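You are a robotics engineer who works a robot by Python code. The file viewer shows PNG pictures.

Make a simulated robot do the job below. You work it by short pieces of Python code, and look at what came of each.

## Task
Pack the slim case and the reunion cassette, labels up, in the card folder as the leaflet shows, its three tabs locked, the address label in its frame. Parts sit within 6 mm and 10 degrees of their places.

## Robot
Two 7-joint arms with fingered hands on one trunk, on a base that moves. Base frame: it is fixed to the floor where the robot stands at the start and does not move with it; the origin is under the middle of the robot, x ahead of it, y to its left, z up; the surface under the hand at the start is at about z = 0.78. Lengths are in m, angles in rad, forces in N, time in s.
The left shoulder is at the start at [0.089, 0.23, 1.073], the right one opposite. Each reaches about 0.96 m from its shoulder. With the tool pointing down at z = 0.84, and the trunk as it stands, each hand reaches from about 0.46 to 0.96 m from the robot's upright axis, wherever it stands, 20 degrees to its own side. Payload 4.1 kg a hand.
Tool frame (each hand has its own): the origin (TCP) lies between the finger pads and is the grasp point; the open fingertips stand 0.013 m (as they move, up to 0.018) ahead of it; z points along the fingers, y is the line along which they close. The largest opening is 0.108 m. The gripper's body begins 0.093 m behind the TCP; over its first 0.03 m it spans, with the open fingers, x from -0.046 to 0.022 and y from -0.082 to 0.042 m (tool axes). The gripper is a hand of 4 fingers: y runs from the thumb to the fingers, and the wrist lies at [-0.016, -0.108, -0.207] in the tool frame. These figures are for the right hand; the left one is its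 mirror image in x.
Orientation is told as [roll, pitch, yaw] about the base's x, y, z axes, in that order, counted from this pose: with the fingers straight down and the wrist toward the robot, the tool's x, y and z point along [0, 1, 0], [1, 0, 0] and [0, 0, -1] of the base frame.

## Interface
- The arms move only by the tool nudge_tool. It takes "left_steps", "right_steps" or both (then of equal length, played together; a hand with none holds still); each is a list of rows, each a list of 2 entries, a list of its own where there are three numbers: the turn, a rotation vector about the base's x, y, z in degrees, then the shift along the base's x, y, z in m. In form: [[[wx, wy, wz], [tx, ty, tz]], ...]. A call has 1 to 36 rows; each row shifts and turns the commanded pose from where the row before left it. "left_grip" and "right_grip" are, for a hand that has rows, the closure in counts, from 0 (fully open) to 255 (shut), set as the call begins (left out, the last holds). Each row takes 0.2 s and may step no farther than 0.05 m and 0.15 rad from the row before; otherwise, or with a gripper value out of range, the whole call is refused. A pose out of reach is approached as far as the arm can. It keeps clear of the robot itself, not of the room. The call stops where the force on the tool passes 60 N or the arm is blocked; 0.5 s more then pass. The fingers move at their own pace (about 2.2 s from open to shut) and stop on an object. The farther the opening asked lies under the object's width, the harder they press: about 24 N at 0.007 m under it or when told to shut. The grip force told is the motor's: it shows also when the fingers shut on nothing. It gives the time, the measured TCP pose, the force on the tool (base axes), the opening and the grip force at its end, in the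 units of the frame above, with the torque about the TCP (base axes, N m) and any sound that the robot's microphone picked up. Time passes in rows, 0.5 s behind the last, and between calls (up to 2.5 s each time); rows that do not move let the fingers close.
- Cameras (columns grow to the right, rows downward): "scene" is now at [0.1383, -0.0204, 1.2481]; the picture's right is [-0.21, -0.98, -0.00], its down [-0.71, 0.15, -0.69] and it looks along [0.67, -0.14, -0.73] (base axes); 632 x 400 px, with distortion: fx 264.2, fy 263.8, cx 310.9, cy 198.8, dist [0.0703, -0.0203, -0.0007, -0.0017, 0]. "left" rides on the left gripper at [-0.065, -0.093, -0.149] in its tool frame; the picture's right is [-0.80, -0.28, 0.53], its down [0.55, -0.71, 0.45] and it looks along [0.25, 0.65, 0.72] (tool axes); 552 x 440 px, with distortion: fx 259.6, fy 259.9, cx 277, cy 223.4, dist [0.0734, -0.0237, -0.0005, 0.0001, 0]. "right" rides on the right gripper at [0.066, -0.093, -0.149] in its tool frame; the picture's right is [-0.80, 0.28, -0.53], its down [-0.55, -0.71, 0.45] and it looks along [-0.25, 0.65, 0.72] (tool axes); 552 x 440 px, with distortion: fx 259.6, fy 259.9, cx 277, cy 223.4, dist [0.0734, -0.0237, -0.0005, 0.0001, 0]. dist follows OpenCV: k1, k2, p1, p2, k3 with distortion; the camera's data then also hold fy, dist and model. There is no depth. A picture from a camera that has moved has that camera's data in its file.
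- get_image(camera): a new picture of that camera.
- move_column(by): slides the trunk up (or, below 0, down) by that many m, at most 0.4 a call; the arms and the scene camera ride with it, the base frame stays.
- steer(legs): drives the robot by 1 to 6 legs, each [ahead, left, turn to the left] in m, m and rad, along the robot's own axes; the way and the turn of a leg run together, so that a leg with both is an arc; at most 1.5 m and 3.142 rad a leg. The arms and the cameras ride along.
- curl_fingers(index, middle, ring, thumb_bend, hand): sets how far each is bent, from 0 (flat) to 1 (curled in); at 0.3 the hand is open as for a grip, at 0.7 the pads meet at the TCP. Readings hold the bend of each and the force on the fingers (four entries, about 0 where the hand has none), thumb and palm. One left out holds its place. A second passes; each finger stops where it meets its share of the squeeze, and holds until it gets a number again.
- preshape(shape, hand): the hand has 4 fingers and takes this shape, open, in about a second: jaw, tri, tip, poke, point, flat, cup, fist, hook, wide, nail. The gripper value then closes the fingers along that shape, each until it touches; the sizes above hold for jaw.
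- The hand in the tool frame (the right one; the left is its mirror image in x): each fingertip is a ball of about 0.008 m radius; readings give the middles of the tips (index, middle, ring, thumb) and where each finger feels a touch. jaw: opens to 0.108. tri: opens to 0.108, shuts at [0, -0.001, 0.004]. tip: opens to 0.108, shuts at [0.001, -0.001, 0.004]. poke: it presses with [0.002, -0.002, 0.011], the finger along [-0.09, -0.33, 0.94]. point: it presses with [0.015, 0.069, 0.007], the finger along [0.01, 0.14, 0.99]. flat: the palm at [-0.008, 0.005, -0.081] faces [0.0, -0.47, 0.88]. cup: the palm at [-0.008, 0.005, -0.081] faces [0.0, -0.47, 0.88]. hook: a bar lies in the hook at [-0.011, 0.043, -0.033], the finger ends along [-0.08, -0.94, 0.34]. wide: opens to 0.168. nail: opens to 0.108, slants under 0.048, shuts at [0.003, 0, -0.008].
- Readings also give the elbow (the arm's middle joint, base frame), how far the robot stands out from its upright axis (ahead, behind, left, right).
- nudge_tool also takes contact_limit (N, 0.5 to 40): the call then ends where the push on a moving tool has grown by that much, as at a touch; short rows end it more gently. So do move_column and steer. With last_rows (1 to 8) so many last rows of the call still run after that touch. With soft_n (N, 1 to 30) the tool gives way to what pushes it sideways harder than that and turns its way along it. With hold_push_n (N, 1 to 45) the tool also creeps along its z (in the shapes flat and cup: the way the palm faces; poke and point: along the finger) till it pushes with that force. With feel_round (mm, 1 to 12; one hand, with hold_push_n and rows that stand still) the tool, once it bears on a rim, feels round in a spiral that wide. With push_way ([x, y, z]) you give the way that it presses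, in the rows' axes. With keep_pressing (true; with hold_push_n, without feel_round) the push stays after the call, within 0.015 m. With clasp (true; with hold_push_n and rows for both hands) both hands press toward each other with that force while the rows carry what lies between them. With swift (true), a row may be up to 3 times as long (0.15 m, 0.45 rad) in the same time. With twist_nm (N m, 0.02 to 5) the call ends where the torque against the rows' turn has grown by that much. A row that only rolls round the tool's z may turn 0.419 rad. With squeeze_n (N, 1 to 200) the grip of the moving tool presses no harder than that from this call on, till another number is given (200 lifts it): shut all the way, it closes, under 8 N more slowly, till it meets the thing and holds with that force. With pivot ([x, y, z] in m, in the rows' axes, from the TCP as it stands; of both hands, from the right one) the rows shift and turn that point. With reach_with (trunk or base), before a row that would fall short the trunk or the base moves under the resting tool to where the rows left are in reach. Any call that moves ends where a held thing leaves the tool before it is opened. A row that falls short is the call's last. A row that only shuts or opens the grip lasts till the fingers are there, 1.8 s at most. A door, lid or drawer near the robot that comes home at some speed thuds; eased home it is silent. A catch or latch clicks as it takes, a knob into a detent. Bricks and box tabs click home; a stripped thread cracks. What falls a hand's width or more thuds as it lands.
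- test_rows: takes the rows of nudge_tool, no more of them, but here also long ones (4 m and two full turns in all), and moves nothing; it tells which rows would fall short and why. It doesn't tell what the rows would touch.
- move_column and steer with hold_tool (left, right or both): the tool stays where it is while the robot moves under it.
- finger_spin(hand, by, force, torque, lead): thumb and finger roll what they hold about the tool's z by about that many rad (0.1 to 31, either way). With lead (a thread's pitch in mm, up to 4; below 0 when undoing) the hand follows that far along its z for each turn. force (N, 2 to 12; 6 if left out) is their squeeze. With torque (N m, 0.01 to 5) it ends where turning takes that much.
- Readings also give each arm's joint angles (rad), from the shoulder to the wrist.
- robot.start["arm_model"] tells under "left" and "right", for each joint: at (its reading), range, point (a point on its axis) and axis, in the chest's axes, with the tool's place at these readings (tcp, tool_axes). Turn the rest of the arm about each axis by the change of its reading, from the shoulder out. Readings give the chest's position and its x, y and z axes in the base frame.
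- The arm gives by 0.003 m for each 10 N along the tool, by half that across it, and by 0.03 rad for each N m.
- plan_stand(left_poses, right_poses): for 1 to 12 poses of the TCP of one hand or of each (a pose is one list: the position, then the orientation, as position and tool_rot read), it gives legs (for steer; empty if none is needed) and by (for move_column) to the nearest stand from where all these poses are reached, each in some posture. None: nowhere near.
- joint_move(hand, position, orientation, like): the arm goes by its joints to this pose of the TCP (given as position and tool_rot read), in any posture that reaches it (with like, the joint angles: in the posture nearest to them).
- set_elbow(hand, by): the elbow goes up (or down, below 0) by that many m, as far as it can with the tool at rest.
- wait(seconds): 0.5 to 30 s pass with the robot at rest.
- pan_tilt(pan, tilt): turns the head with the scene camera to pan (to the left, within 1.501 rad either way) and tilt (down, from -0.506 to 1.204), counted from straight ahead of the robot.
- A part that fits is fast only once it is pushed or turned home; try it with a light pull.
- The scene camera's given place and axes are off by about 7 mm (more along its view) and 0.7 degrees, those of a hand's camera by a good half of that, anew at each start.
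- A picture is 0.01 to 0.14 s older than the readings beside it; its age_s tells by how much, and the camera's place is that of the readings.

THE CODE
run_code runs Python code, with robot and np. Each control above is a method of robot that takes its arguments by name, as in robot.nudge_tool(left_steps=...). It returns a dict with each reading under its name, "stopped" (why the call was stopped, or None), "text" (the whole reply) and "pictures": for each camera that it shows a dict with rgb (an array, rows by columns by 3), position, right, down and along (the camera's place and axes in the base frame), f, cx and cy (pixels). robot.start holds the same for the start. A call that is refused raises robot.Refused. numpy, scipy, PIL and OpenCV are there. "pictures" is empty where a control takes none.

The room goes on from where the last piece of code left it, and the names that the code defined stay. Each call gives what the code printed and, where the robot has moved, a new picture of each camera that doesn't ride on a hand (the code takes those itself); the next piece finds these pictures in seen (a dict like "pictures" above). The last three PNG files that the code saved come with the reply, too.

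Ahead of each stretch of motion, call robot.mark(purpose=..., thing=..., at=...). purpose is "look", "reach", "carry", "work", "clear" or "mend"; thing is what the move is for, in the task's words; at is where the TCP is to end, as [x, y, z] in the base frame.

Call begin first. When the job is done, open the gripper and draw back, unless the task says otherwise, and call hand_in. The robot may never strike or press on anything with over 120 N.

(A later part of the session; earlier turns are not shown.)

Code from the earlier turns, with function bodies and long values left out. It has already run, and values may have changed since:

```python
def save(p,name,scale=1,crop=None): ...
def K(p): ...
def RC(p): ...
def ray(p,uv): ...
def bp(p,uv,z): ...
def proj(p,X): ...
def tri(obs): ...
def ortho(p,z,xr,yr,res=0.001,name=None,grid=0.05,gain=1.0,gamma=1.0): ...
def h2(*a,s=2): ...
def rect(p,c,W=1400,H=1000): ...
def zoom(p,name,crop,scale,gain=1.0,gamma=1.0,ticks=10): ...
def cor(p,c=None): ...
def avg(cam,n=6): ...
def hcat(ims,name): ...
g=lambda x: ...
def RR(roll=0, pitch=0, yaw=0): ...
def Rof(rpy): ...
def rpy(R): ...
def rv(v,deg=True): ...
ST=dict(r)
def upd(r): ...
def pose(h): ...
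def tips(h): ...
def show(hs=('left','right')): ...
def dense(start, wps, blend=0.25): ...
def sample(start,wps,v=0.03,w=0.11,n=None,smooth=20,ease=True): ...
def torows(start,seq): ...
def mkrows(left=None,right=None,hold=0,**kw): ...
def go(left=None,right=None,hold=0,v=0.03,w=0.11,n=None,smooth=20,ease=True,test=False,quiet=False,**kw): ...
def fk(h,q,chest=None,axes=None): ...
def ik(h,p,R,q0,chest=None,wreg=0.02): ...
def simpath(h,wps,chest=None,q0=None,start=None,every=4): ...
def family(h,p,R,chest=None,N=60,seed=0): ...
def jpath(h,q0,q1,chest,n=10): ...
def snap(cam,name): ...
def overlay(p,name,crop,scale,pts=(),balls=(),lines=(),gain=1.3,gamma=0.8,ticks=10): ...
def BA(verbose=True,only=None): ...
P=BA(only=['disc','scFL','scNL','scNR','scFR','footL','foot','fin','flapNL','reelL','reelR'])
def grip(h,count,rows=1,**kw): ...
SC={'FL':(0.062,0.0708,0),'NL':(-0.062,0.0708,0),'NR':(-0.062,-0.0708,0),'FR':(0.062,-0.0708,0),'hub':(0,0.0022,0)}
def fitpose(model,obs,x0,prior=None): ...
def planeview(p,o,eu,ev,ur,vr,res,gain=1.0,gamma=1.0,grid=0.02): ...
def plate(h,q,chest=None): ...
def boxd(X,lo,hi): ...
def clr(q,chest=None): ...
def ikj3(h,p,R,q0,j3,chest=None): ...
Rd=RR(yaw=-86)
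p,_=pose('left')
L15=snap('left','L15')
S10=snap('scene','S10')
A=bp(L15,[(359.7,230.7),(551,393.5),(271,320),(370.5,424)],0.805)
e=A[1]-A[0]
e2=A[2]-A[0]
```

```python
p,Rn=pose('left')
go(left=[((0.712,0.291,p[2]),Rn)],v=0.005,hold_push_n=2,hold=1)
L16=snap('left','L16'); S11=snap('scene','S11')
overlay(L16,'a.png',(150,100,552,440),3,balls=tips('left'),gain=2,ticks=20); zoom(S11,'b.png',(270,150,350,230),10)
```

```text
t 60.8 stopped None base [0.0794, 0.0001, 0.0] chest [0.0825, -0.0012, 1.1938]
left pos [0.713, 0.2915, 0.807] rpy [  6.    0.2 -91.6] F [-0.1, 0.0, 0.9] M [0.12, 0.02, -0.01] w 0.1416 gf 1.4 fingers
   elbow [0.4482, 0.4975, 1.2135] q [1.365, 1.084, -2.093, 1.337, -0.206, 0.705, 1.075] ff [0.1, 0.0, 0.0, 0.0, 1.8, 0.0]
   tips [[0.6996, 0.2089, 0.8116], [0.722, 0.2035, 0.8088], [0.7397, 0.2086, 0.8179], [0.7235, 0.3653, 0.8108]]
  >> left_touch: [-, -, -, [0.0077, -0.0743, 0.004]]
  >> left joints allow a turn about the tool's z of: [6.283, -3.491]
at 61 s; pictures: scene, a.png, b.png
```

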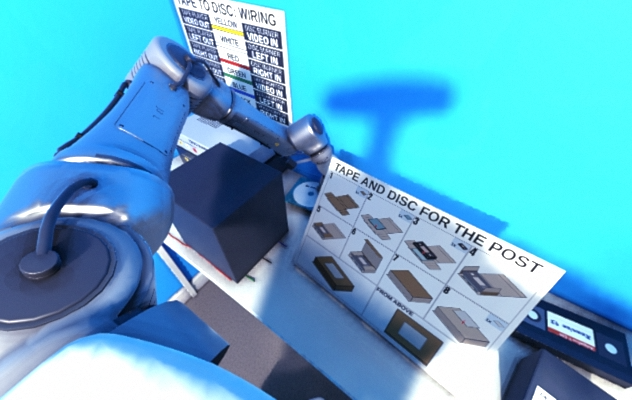

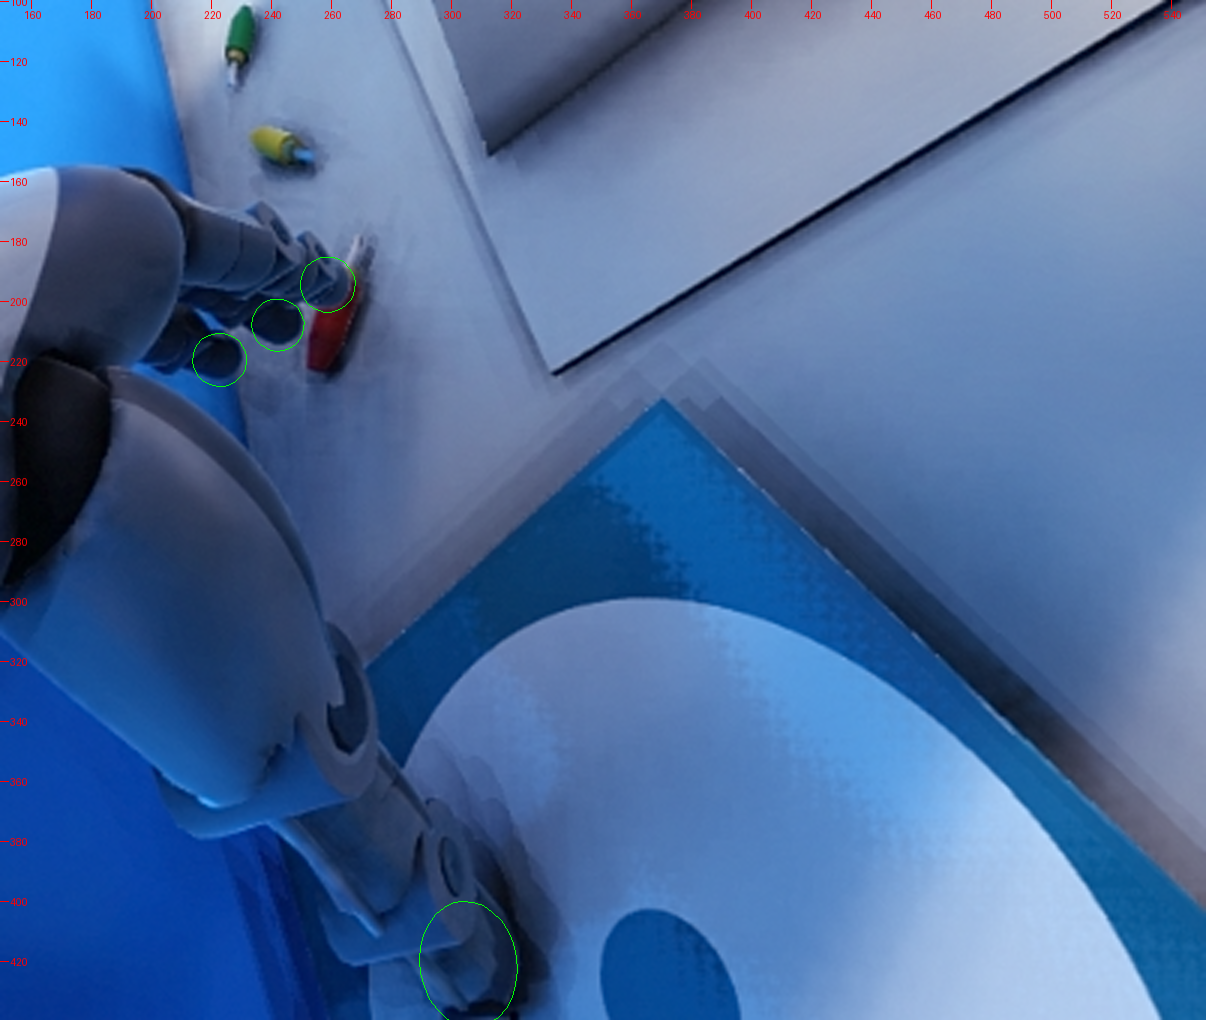

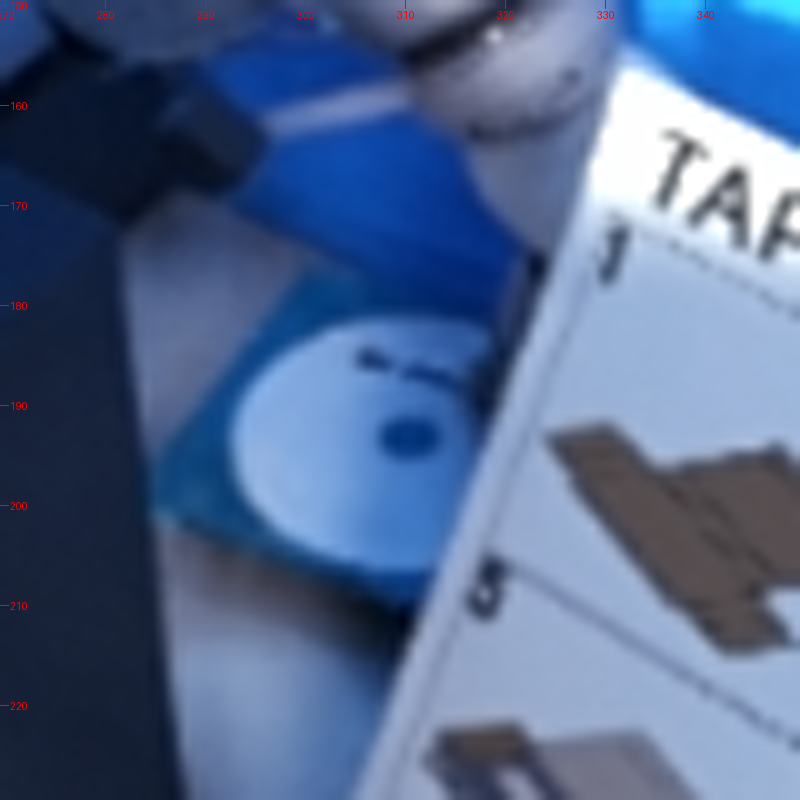

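```python
A=bp(L16,[(370.2,232.5),(551,403),(271,321),(372.5,431)],0.805); print(A)
e=A[1]-A[0]; print('yaw',np.degrees(np.arctan2(e[1],e[0]))-90); e2=A[2]-A[0]; print(np.degrees(np.arctan2(e2[1],e2[0])))
robot.mark(purpose='mend',thing='slim case',at=[0.688,0.377,0.789])
Rg=rv([0,4,0])@RR(yaw=-85)
go(left=[((0.708,0.30,0.83),Rn),((0.688,0.376,0.845),Rg)],v=0.022,quiet=True)
upd(robot.preshape(shape='wide',hand='left')); show('left')
L17=snap('left','L17')
overlay(L17,'a.png',(200,140,500,440),4,balls=tips('left'),gain=2,ticks=10)
for yaw in(-82,-85):
    q=ikj3('left',np.array([0.688,0.376,0.789]),rv([0,4,0])@RR(yaw=yaw),np.array(ST['left_joint angles']),-2.03); print(yaw,clr(q),fk('left',q)[2][5])
```

```text
[[0.6442242  0.29909125 0.805     ]
 [0.63156042 0.39003241 0.805     ]
 [0.73027535 0.3095731  0.805     ]
 [0.69537055 0.37873713 0.805     ]]
yaw 7.927598810719942
6.944960993431632
t 63.4 stopped None base [0.0794, 0.0001, 0.0] chest [0.0827, -0.0009, 1.1938]
left pos [0.6864, 0.3757, 0.8461] rpy [ -3.8   0.  -85.3] F [-0.3, -0.1, -0.4] M [0.0, -0.01, -0.03] w 0.1637 gf 0.0 wide
   elbow [0.4248, 0.5193, 1.2353] q [1.407, 1.19, -2.161, 1.244, -0.188, 0.955, 1.18] ff [0.0, 0.0, 0.0, 0.1, 0.0, 0.1]
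   tips [[0.6865, 0.2838, 0.8638], [0.7061, 0.2848, 0.8629], [0.723, 0.2873, 0.8667], [0.6906, 0.4668, 0.8614]]
-82 ('spk 0.053 dev 0.026', array([-0.16,  0.79, -0.59])) [0.70343049 0.48537442 0.99547961]
-85 ('spk 0.055 dev 0.026', array([-0.16,  0.79, -0.59])) [0.70914101 0.48517228 0.99508073]
at 63 s; pictures: scene, a.png
```

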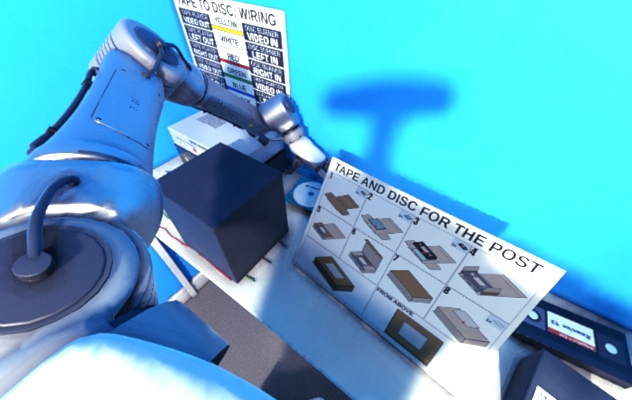

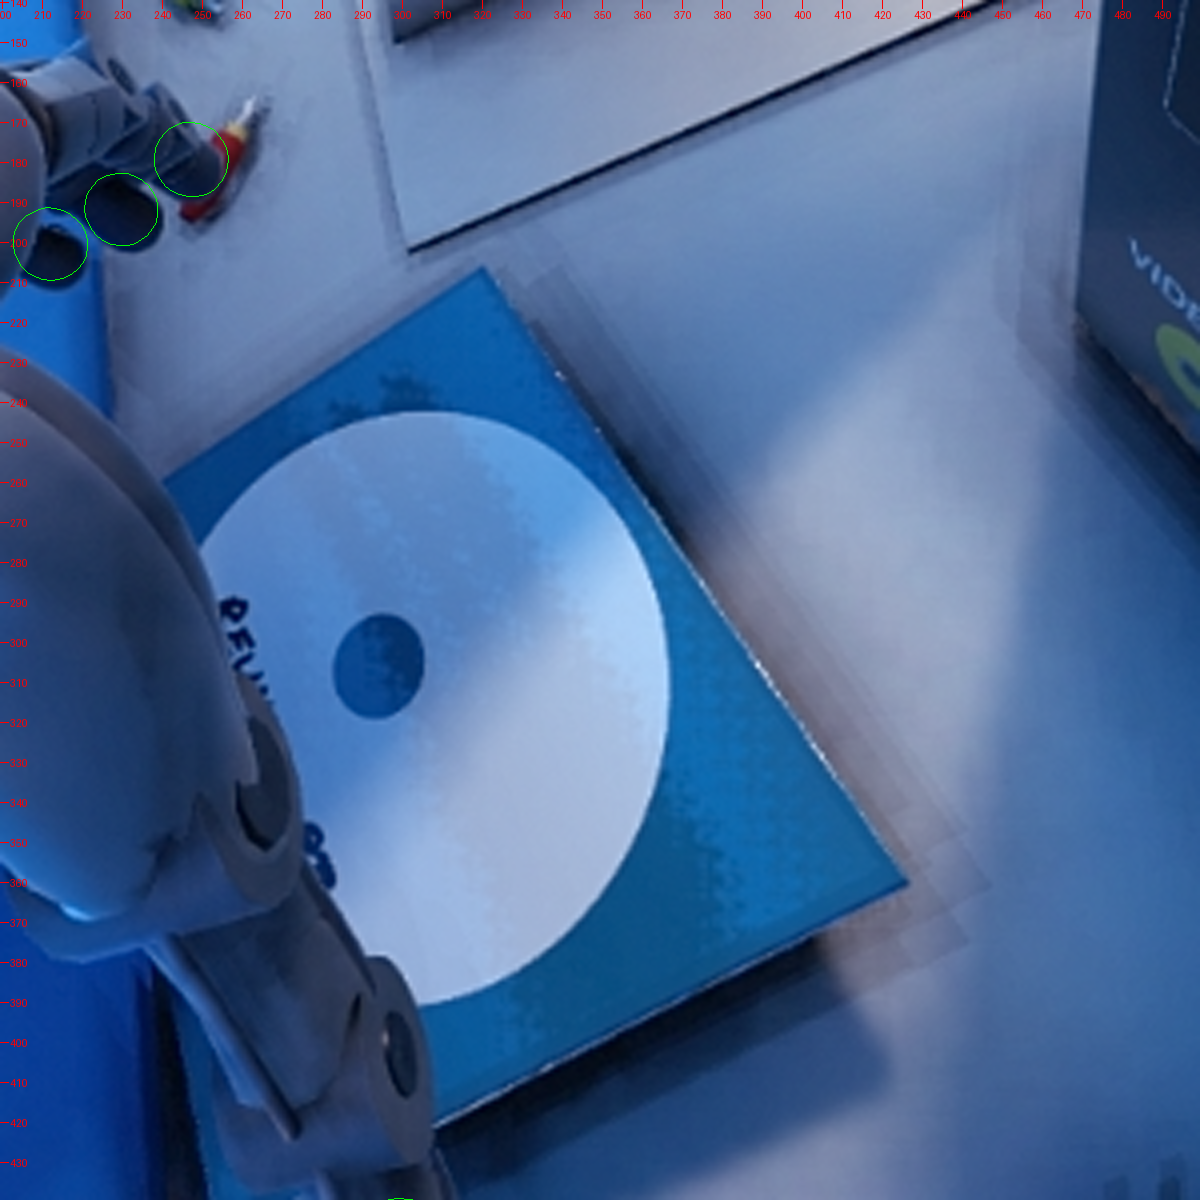

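```python
c,Rc=fitpose(SC,[('L17','NR',(320.3,206)),('L17','NL',(426.3,359.3)),('L17','hub',(294,305.8))],[0.69,0.38,0.805,0,0,0.12],prior=lambda x:[(x[2]-0.805)*3000,x[3]*300,x[4]*300])
yw=np.degrees(np.arctan2(Rc[1,0],Rc[0,0]))
Rg=rv(5*np.array([-np.sin(np.radians(yw)),np.cos(np.radians(yw)),0]))@RR(yaw=yw-90.7)
pg=np.r_[c[:2],0.7955]-Rg@np.array([0.008,-0.0005,-0.0062]); print(pg,np.degrees(rpy(Rg)))
q=ikj3('left',pg,Rg,np.array(ST['left_joint angles']),-2.03); print(clr(q),fk('left',q)[2][5])
go(left=[(pg+[0,0,0.025],Rg)],left_grip=18,v=0.015,quiet=True)
go(left=[(pg,Rg)],v=0.005,contact_limit=4,ease=False)
L18=snap('left','L18')
overlay(L18,'a.png',(150,100,552,440),3,balls=tips('left'),lines=[[c+Rc@SC[k] for k in('FL','NL','NR','FR','FL')]],gain=2,ticks=20)
```

```text
pos [0.6969 0.3776 0.805 ] rpy [ 0.02 -0.01  7.68] res [-0.4 -0.5  0.   0.2  0.1  0.  -0.1  0.1 -0.1]
[0.68851034 0.37605873 0.79002132] [-4.99962874e+00 -6.10075137e-02 -8.30168584e+01]
('spk 0.054 dev 0.024', array([-0.18,  0.78, -0.6 ])) [0.70926422 0.48780099 0.99475934]
t 66.4 stopped None base [0.0793, 0.0001, 0.0] chest [0.0798, -0.0011, 1.1946]
left pos [0.69, 0.3752, 0.7924] rpy [ -4.9  -0.2 -83.1] F [0.4, 0.5, 1.0] M [0.09, 0.02, 0.01] w 0.1555 gf 0.0 wide
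   elbow [0.438, 0.5094, 1.1956] q [1.29, 1.11, -2.131, 1.145, -0.134, 0.929, 1.141] ff [0.0, 0.0, 0.0, 0.0, 1.4, 0.0]
   tips [[0.6922, 0.2895, 0.8063], [0.7114, 0.2913, 0.8051], [0.7279, 0.2931, 0.8074], [0.6912, 0.4614, 0.8043]]
  >> left_touch: [-, -, -, [0.008, -0.072, -0.0132]]
  >> left joints allow a turn about the tool's z of: [6.283, -4.189]
  >> the left forearm leant on something, up to 8 N
at 66 s; pictures: scene, a.png
```

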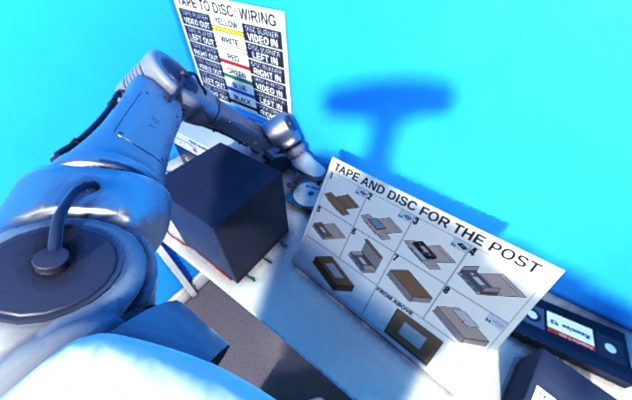

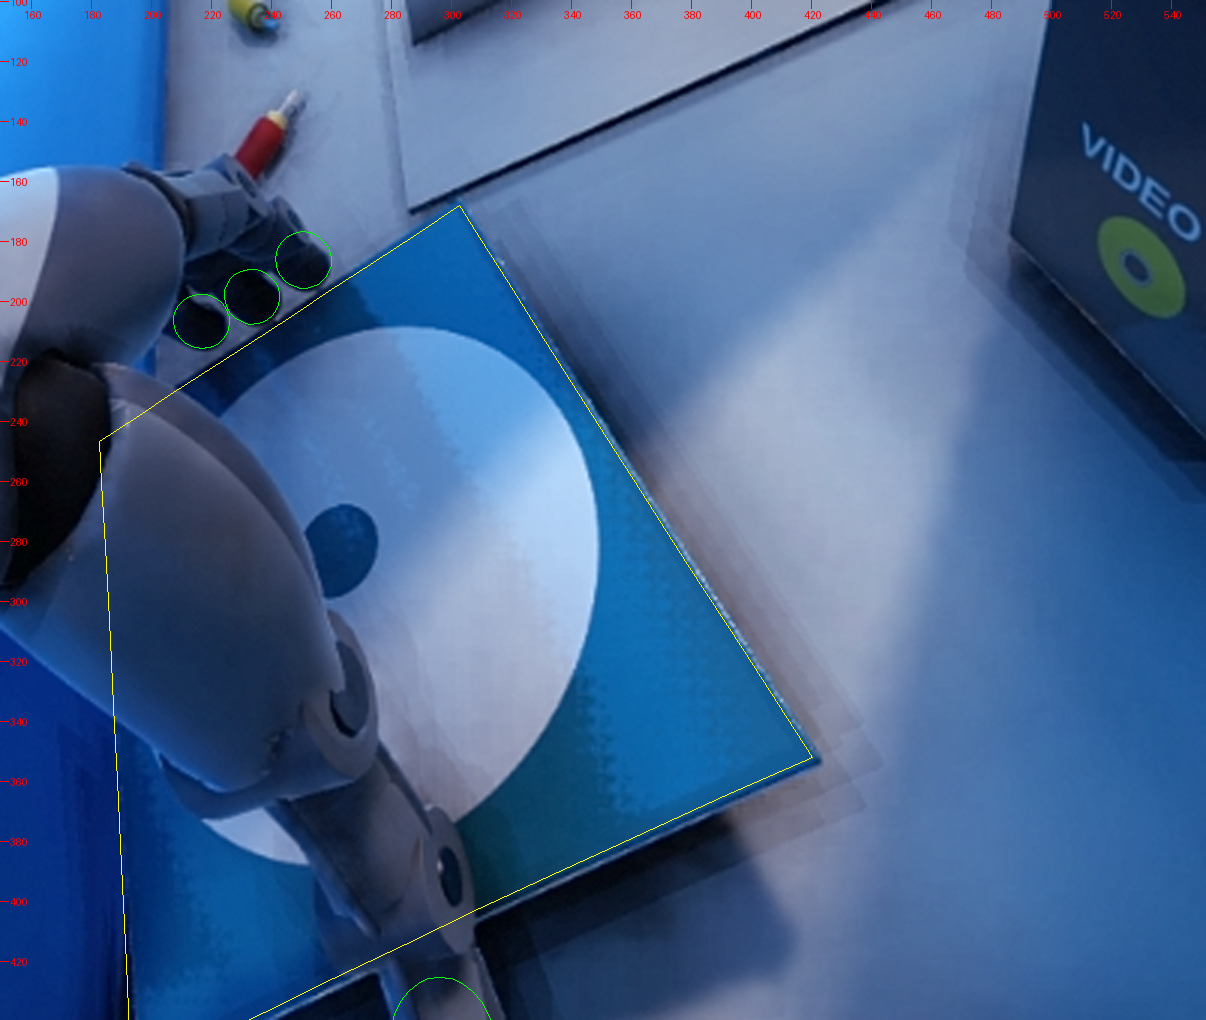

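```python
r=grip('left',70,rows=2,squeeze_n=5); print(ST['left_fingertips'])
p,Rn=pose('left')
go(left=[(p+[0,0,0.018],Rn)],v=0.008); print(ST['left_fingertips'])
LA=snap('left','LA')
overlay(LA,'a.png',(150,100,552,440),3,balls=tips('left'),gain=2,ticks=20)
```

```text
t 67.7 stopped None base [0.0794, 0.0001, 0.0] chest [0.0807, -0.0006, 1.1933]
left pos [0.6904, 0.375, 0.7917] rpy [ -4.9   0.1 -83.1] F [0.6, -0.1, 4.8] M [0.23, 0.05, 0.01] w 0.1394 gf 4.7 wide
   elbow [0.4358, 0.5103, 1.1959] q [1.293, 1.112, -2.133, 1.15, -0.138, 0.925, 1.147] ff [4.5, 0.6, 0.9, 0.1, 5.9, 0.1]
   tips [[0.6902, 0.2996, 0.7961], [0.7097, 0.3039, 0.7938], [0.727, 0.3051, 0.7957], [0.691, 0.4623, 0.8044]]
  >> left_mean force: [0.15, -0.12, 2.52]
  >> left_touch: [[-0.0087, 0.0672, -0.0133], [0.0107, 0.066, -0.0093], [0.0281, 0.0679, -0.0123], [0.0081, -0.075, -0.0134]]
  >> right_mean force: [0.0, -0.31, 0.19]
  >> left joints allow a turn about the tool's z of: [6.283, -4.189]
  >> the left forearm leant on something, up to 10 N
[[-0.0096, 0.0748, -0.0037], [0.0104, 0.0729, -0.0031], [0.0275, 0.0738, -0.0065], [0.0099, -0.0866, -0.0134]]
t 69.4 stopped stopped in row 5 (left hand): the held thing left the tool; the commanded pose is now the measured one base [0.0793, 0.0001, 0.0] chest [0.081, -0.0003, 1.1928]
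left pos [0.6886, 0.3752, 0.8086] rpy [ -5.   -0.2 -83.3] F [0.0, 0.0, 0.5] M [0.07, -0.03, -0.03] w 0.13 gf 2.1 wide
   elbow [0.4343, 0.5109, 1.2112] q [1.339, 1.136, -2.162, 1.187, -0.129, 0.93, 1.152] ff [0.1, 0.0, 0.0, 0.0, 0.8, 0.0]
   tips [[0.6881, 0.3069, 0.8097], [0.7065, 0.3077, 0.8063], [0.7233, 0.31, 0.8104], [0.6894, 0.4509, 0.8115]]
  >> left_touch: [-, -, -, [0.0103, -0.0747, 0.0034]]
  >> left joints allow a turn about the tool's z of: [6.283, -4.189]
  >> stopped in row 5 (left hand): the held thing left the tool; the commanded pose is now the measured one
[[-0.0086, 0.0678, -0.0001], [0.01, 0.0691, 0.0017], [0.0266, 0.0688, -0.0039], [0.0094, -0.0751, -0.004]]
at 69 s; pictures: scene, a.png
```

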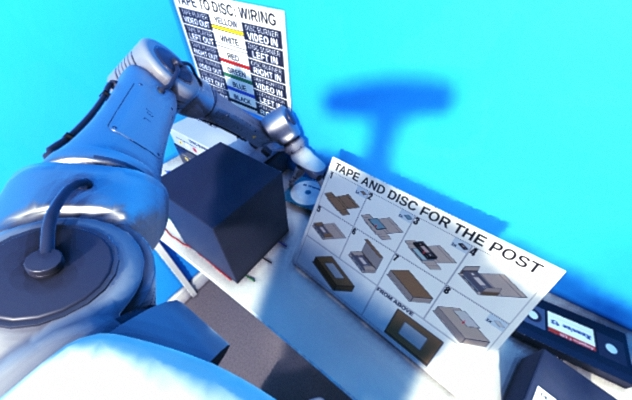

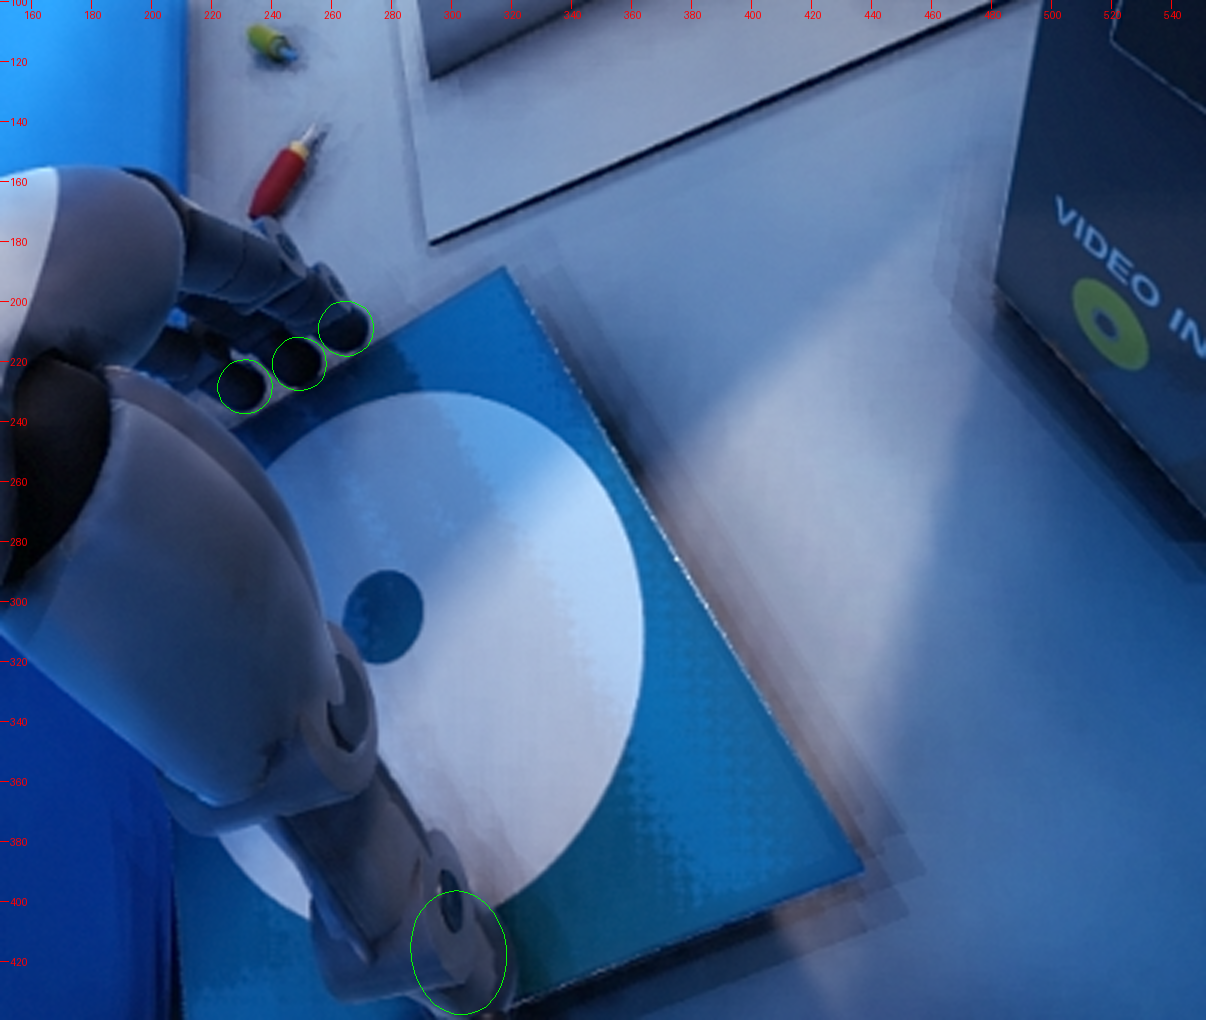

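```python
def segd(X,a,b):
    X=np.atleast_2d(X); a=np.array(a);b=np.array(b); t=np.clip((X-a)@(b-a)/((b-a)@(b-a)),0,1); return np.linalg.norm(X-a-t[:,None]*(b-a),axis=1).min()
E=[(0.624,0.27,1.044),(0.4725,0.284,0.783)]; E2=[(0.624,0.27,1.044),(0.568,-0.15,1.045)]
Rp=rv([30,0,0])@RR(yaw=-90)
for p_ in[(0.692,0.312,0.835),(0.692,0.312,0.808),(0.692,0.338,0.808),(0.692,0.37,0.93)]:
    q=ikj3('left',np.array(p_),Rp,np.array(ST['left_joint angles']),-2.05); t,R_,pts=fk('left',q)
    cam=np.array(p_)+Rp@[-0.068,-0.10,-0.157]; fa=np.linspace(pts[4],pts[5],20); X,n=plate('left',q)
    print(p_,np.round(q,2),clr(q),'cam-leaf %.3f fore-leaf %.3f plate-leaf %.3f'%(segd(cam,*E),min(segd(fa,*E),segd(fa,*E2)),segd(X,*E)),'wrist',np.round(pts[5],3))
c,Rc=fitpose(SC,[('LA','NR',(317,188.5)),('LA','NL',(437,389)),('LA','hub',(277,305))],[0.69,0.38,0.805,0,0,0.12],prior=lambda x:[(x[2]-0.805)*3000,x[3]*300,x[4]*300])
```

```text
(0.692, 0.312, 0.835) [ 1.53  1.   -2.05  1.35 -1.04  0.86  1.95] ('spk 0.169 dev 0.228', array([ 0.68,  0.73, -0.09])) cam-leaf 0.050 fore-leaf 0.092 plate-leaf 0.136 wrist [0.708 0.302 1.068]
(0.692, 0.312, 0.808) [ 1.48  0.97 -2.05  1.32 -1.04  0.83  1.94] ('spk 0.152 dev 0.211', array([ 0.68,  0.73, -0.09])) cam-leaf 0.054 fore-leaf 0.085 plate-leaf 0.131 wrist [0.708 0.302 1.041]
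(0.692, 0.338, 0.808) [ 1.47  1.01 -2.05  1.3  -1.02  0.84  1.88] ('spk 0.148 dev 0.192', array([ 0.63,  0.77, -0.09])) cam-leaf 0.078 fore-leaf 0.101 plate-leaf 0.148 wrist [0.708 0.328 1.041]
(0.692, 0.37, 0.93) [ 1.66  1.17 -2.05  1.38 -0.99  1.02  1.84] ('spk 0.224 dev 0.255', array([ 0.56,  0.82, -0.1 ])) cam-leaf 0.130 fore-leaf 0.172 plate-leaf 0.207 wrist [0.708 0.36  1.163]
pos [0.6946 0.3883 0.8053] rpy [-0.09  0.07  6.02] res [ 1.1  1.9 -0.8 -0.7  1.1  0.5  0.9 -0.5  0.3]
at 69 s; pictures: none, as the robot has not moved
```

```python
S12=snap('scene','S12'); zoom(S12,'b.png',(270,150,350,230),10)
zoom(LA,'a.png',(200,170,460,440),4,gain=2,gamma=0.8)
print(np.round(proj(LA,P['footL']),1))
```

```text
[[292.4 182.1]]
at 69 s; pictures: b.png, a.png
```

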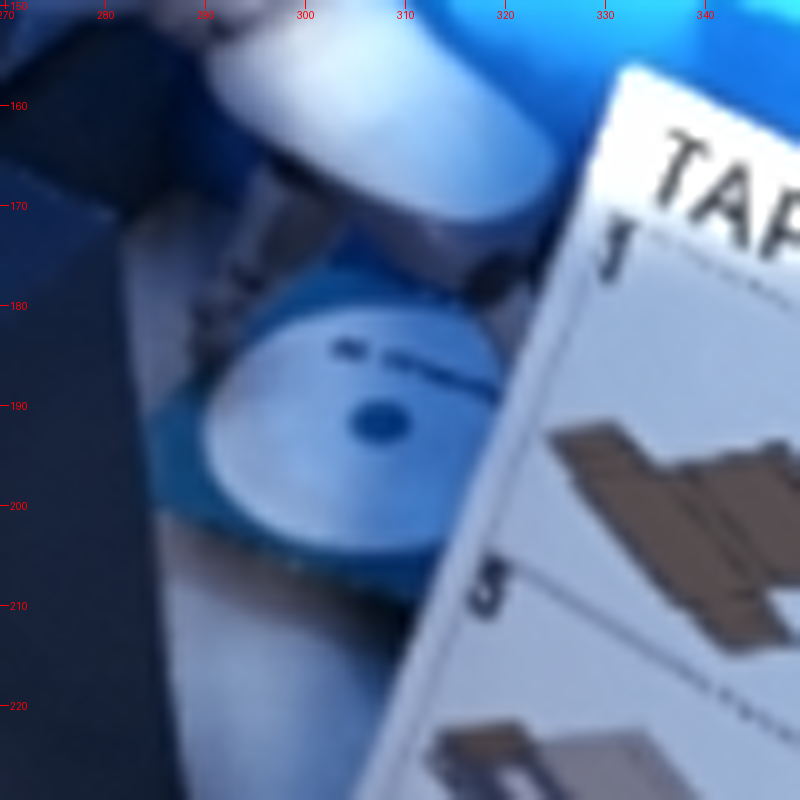

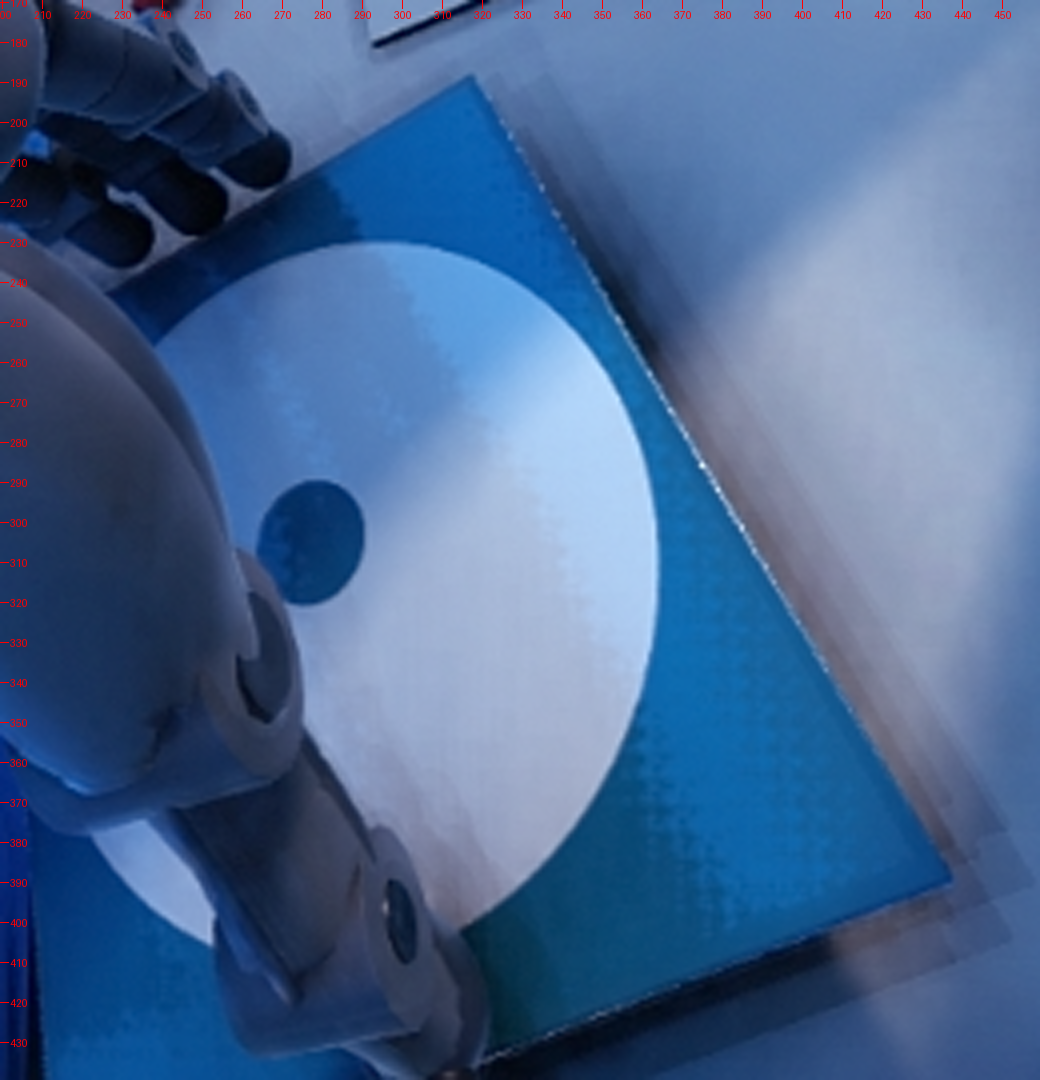

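```python
robot.mark(purpose='mend',thing='slim case',at=[0.692,0.335,0.808])
p,Rn=pose('left')
go(left=[(p+[0,-0.018,0.0005],Rn)],v=0.005)
LB=snap('left','LB')
overlay(LB,'a.png',(200,170,460,440),4,balls=tips('left'),gain=2,ticks=10)
```

```text
t 71.0 stopped stopped in row 6 (left hand): the held thing left the tool; the commanded pose is now the measured one base [0.0794, 0.0001, 0.0] chest [0.0807, -0.0008, 1.1928]
left pos [0.6879, 0.3604, 0.8121] rpy [ -4.9   0.5 -83.3] F [0.7, 0.0, 3.4] M [0.22, 0.02, 0.02] w 0.1221 gf 0.0 wide
   elbow [0.4365, 0.5088, 1.2152] q [1.358, 1.131, -2.164, 1.222, -0.15, 0.895, 1.185] ff [0.0, 0.3, 0.0, 0.0, 3.1, 0.1]
   tips [[0.6874, 0.2921, 0.8124], [0.7054, 0.2936, 0.8114], [0.7226, 0.2952, 0.8132], [0.6888, 0.4285, 0.814]]
  >> left_touch: [-, -, -, [0.0086, -0.0716, 0.0054]]
  >> left joints allow a turn about the tool's z of: [6.283, -4.189]
  >> stopped in row 6 (left hand): the held thing left the tool; the commanded pose is now the measured one
at 71 s; pictures: scene, a.png
```

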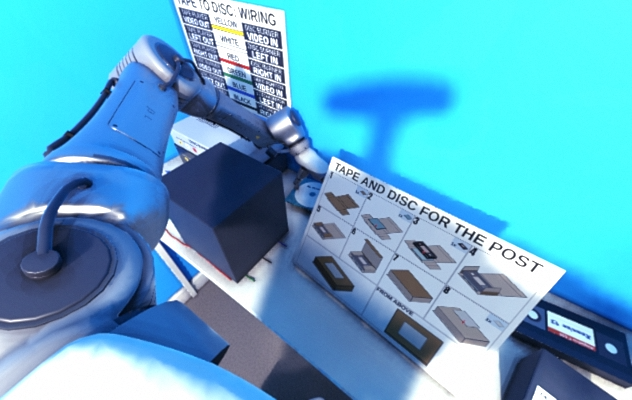

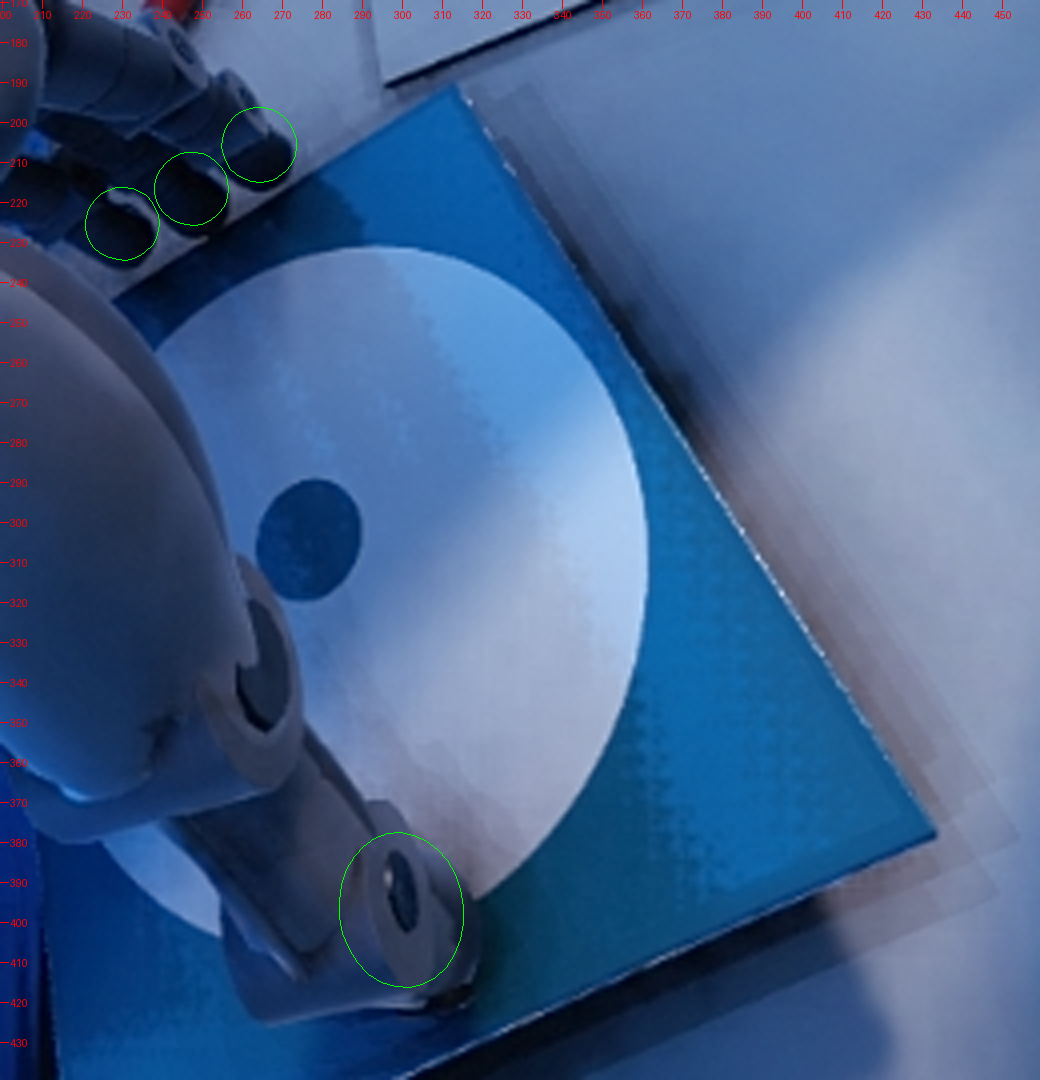

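```python
c,Rc=fitpose(SC,[('LB','NR',(313.5,190.3)),('LB','NL',(433.3,377.3)),('LB','hub',(276.5,304.3))],[0.69,0.38,0.805,0,0,0.12],prior=lambda x:[(x[2]-0.805)*3000,x[3]*100,x[4]*100])
p,Rn=pose('left')
go(left=[(p+[0,0,0.015],Rn),((0.69,0.35,0.845),RR(yaw=-88))],v=0.02,quiet=True)
upd(robot.preshape(shape='jaw',hand='left'))
go(left=[((0.692,0.315,0.848),rv([24,0,0])@RR(yaw=-90)),((0.692,0.305,0.832),Rp)],v=0.012,w=0.08,left_grip=150,squeeze_n=200,hold=1); print(ST['left_fingertips'])
LC=snap('left','LC'); S13=snap('scene','S13')
overlay(LC,'a.png',(150,100,552,440),3,balls=tips('left'),lines=[[c+Rc@SC[k] for k in('FL','NL','NR','FR','FL')]],gain=2,ticks=20)
zoom(S13,'b.png',(200,60,400,250),5,ticks=20)
```

```text
pos [0.6967 0.3722 0.8049] rpy [ 0.28 -0.19  7.94] res [-0.6 -0.5  0.2  0.3 -0.1 -0.4 -0.2  0.5 -0.3]
t 75.4 stopped None base [0.0794, 0.0001, 0.0] chest [0.0814, -0.0017, 1.1917]
left pos [0.6925, 0.3049, 0.8324] rpy [  0.1  29.9 -90.2] F [1.0, -0.3, -0.3] M [0.04, 0.01, 0.0] w 0.0433 gf 0.0 jaw
   elbow [0.489, 0.4373, 1.2774] q [1.621, 0.967, -2.218, 1.384, -0.906, 0.768, 1.897] ff [0.0, 0.0, 0.1, 0.0, 0.0, 0.0]
   tips [[0.6843, 0.2801, 0.814], [0.7025, 0.281, 0.8134], [0.7196, 0.2792, 0.8173], [0.6949, 0.3319, 0.8448]]
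  >> left joints allow a turn about the tool's z of: [5.236, -0.524]
[[-0.0081, 0.0307, 0.0036], [0.0101, 0.0302, 0.0046], [0.0272, 0.0297, 0.0004], [0.0023, -0.0296, 0.0027]]
at 75 s; pictures: scene, a.png, b.png
```

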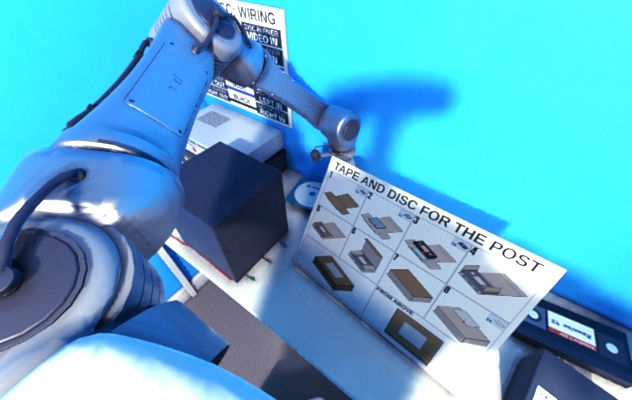

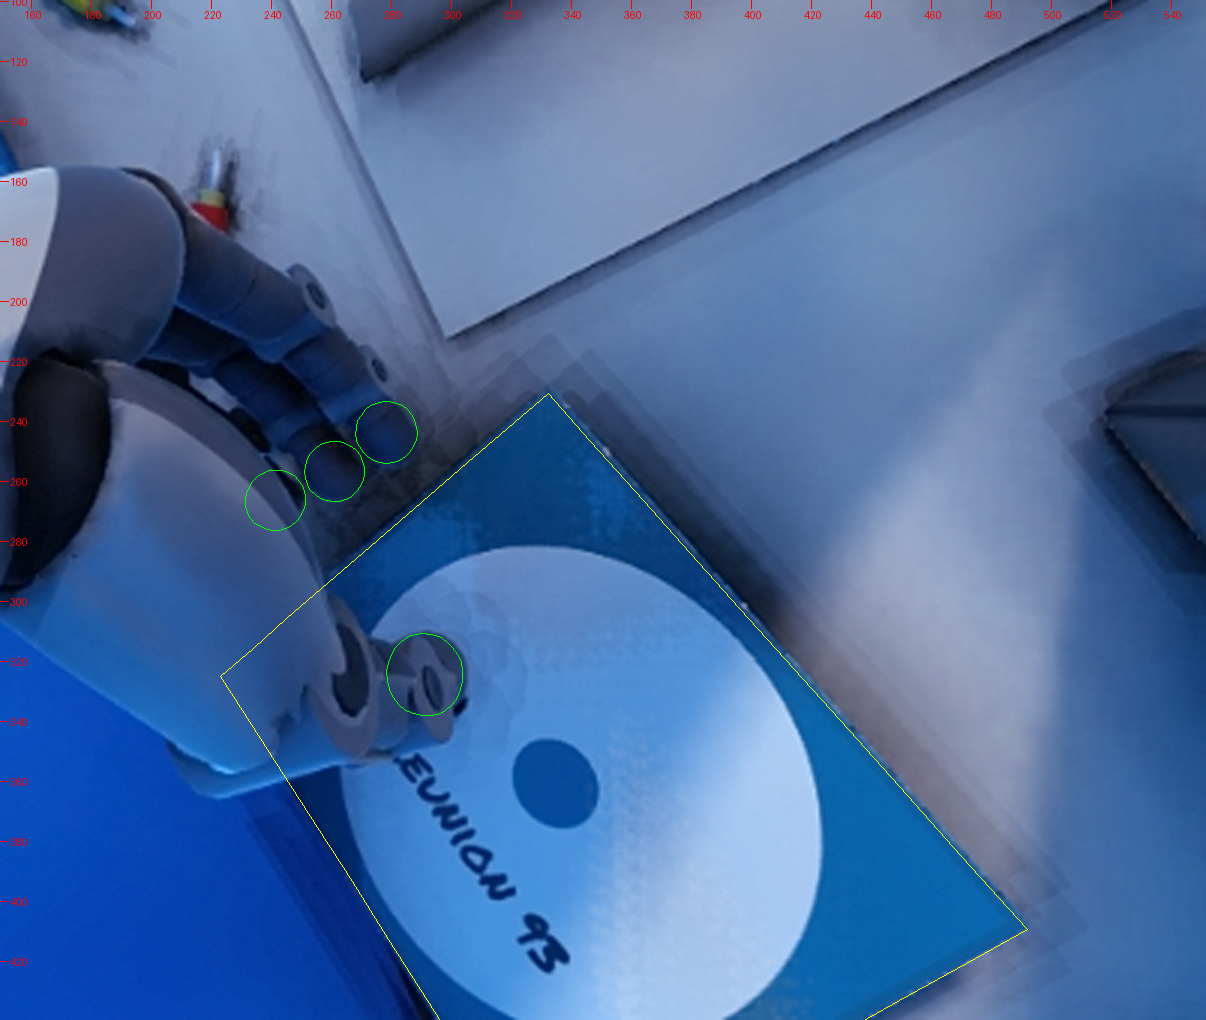

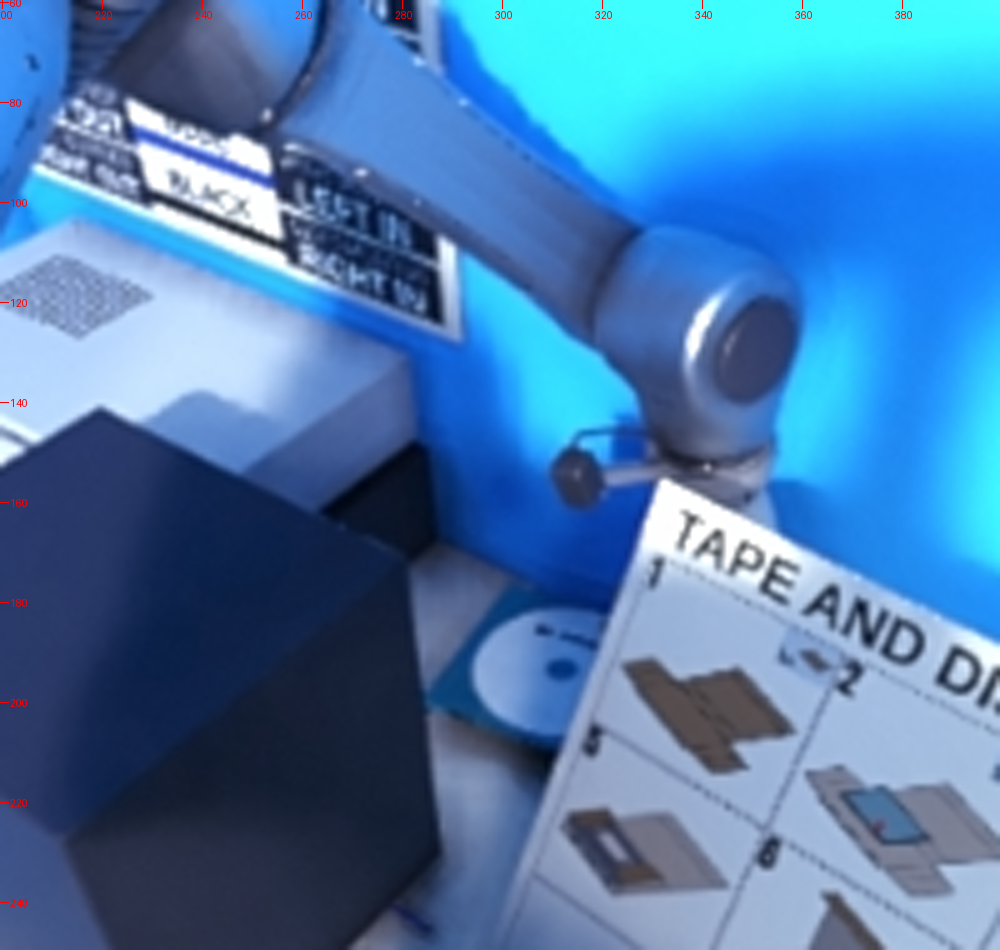

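```python
go(left=[((0.693,0.311,0.8095),Rp),((0.694,0.340,0.8092),Rp)],v=0.005,contact_limit=3,smooth=6,ease=False)
LD=snap('left','LD')
overlay(LD,'a.png',(150,100,552,440),3,balls=tips('left'),lines=[[c+Rc@SC[k] for k in('FL','NL','NR','FR','FL')]],gain=2,ticks=20)
```

```text
t 78.1 stopped None base [0.0794, 0.0001, 0.0] chest [0.0813, -0.0016, 1.1917]
left pos [0.6945, 0.3393, 0.8097] rpy [  0.1  30.  -89.8] F [0.4, -0.4, -0.4] M [-0.05, -0.04, -0.01] w 0.044 gf 0.1 jaw
   elbow [0.4794, 0.4562, 1.2537] q [1.55, 0.995, -2.204, 1.326, -0.892, 0.763, 1.815] ff [0.2, 0.0, 0.0, 0.1, 0.0, 0.0]
   tips [[0.6875, 0.3163, 0.7913], [0.7047, 0.3155, 0.7906], [0.7218, 0.3138, 0.7946], [0.6967, 0.3663, 0.8221]]
  >> left joints allow a turn about the tool's z of: [5.236, -0.524]
at 78 s; pictures: scene, a.png
```

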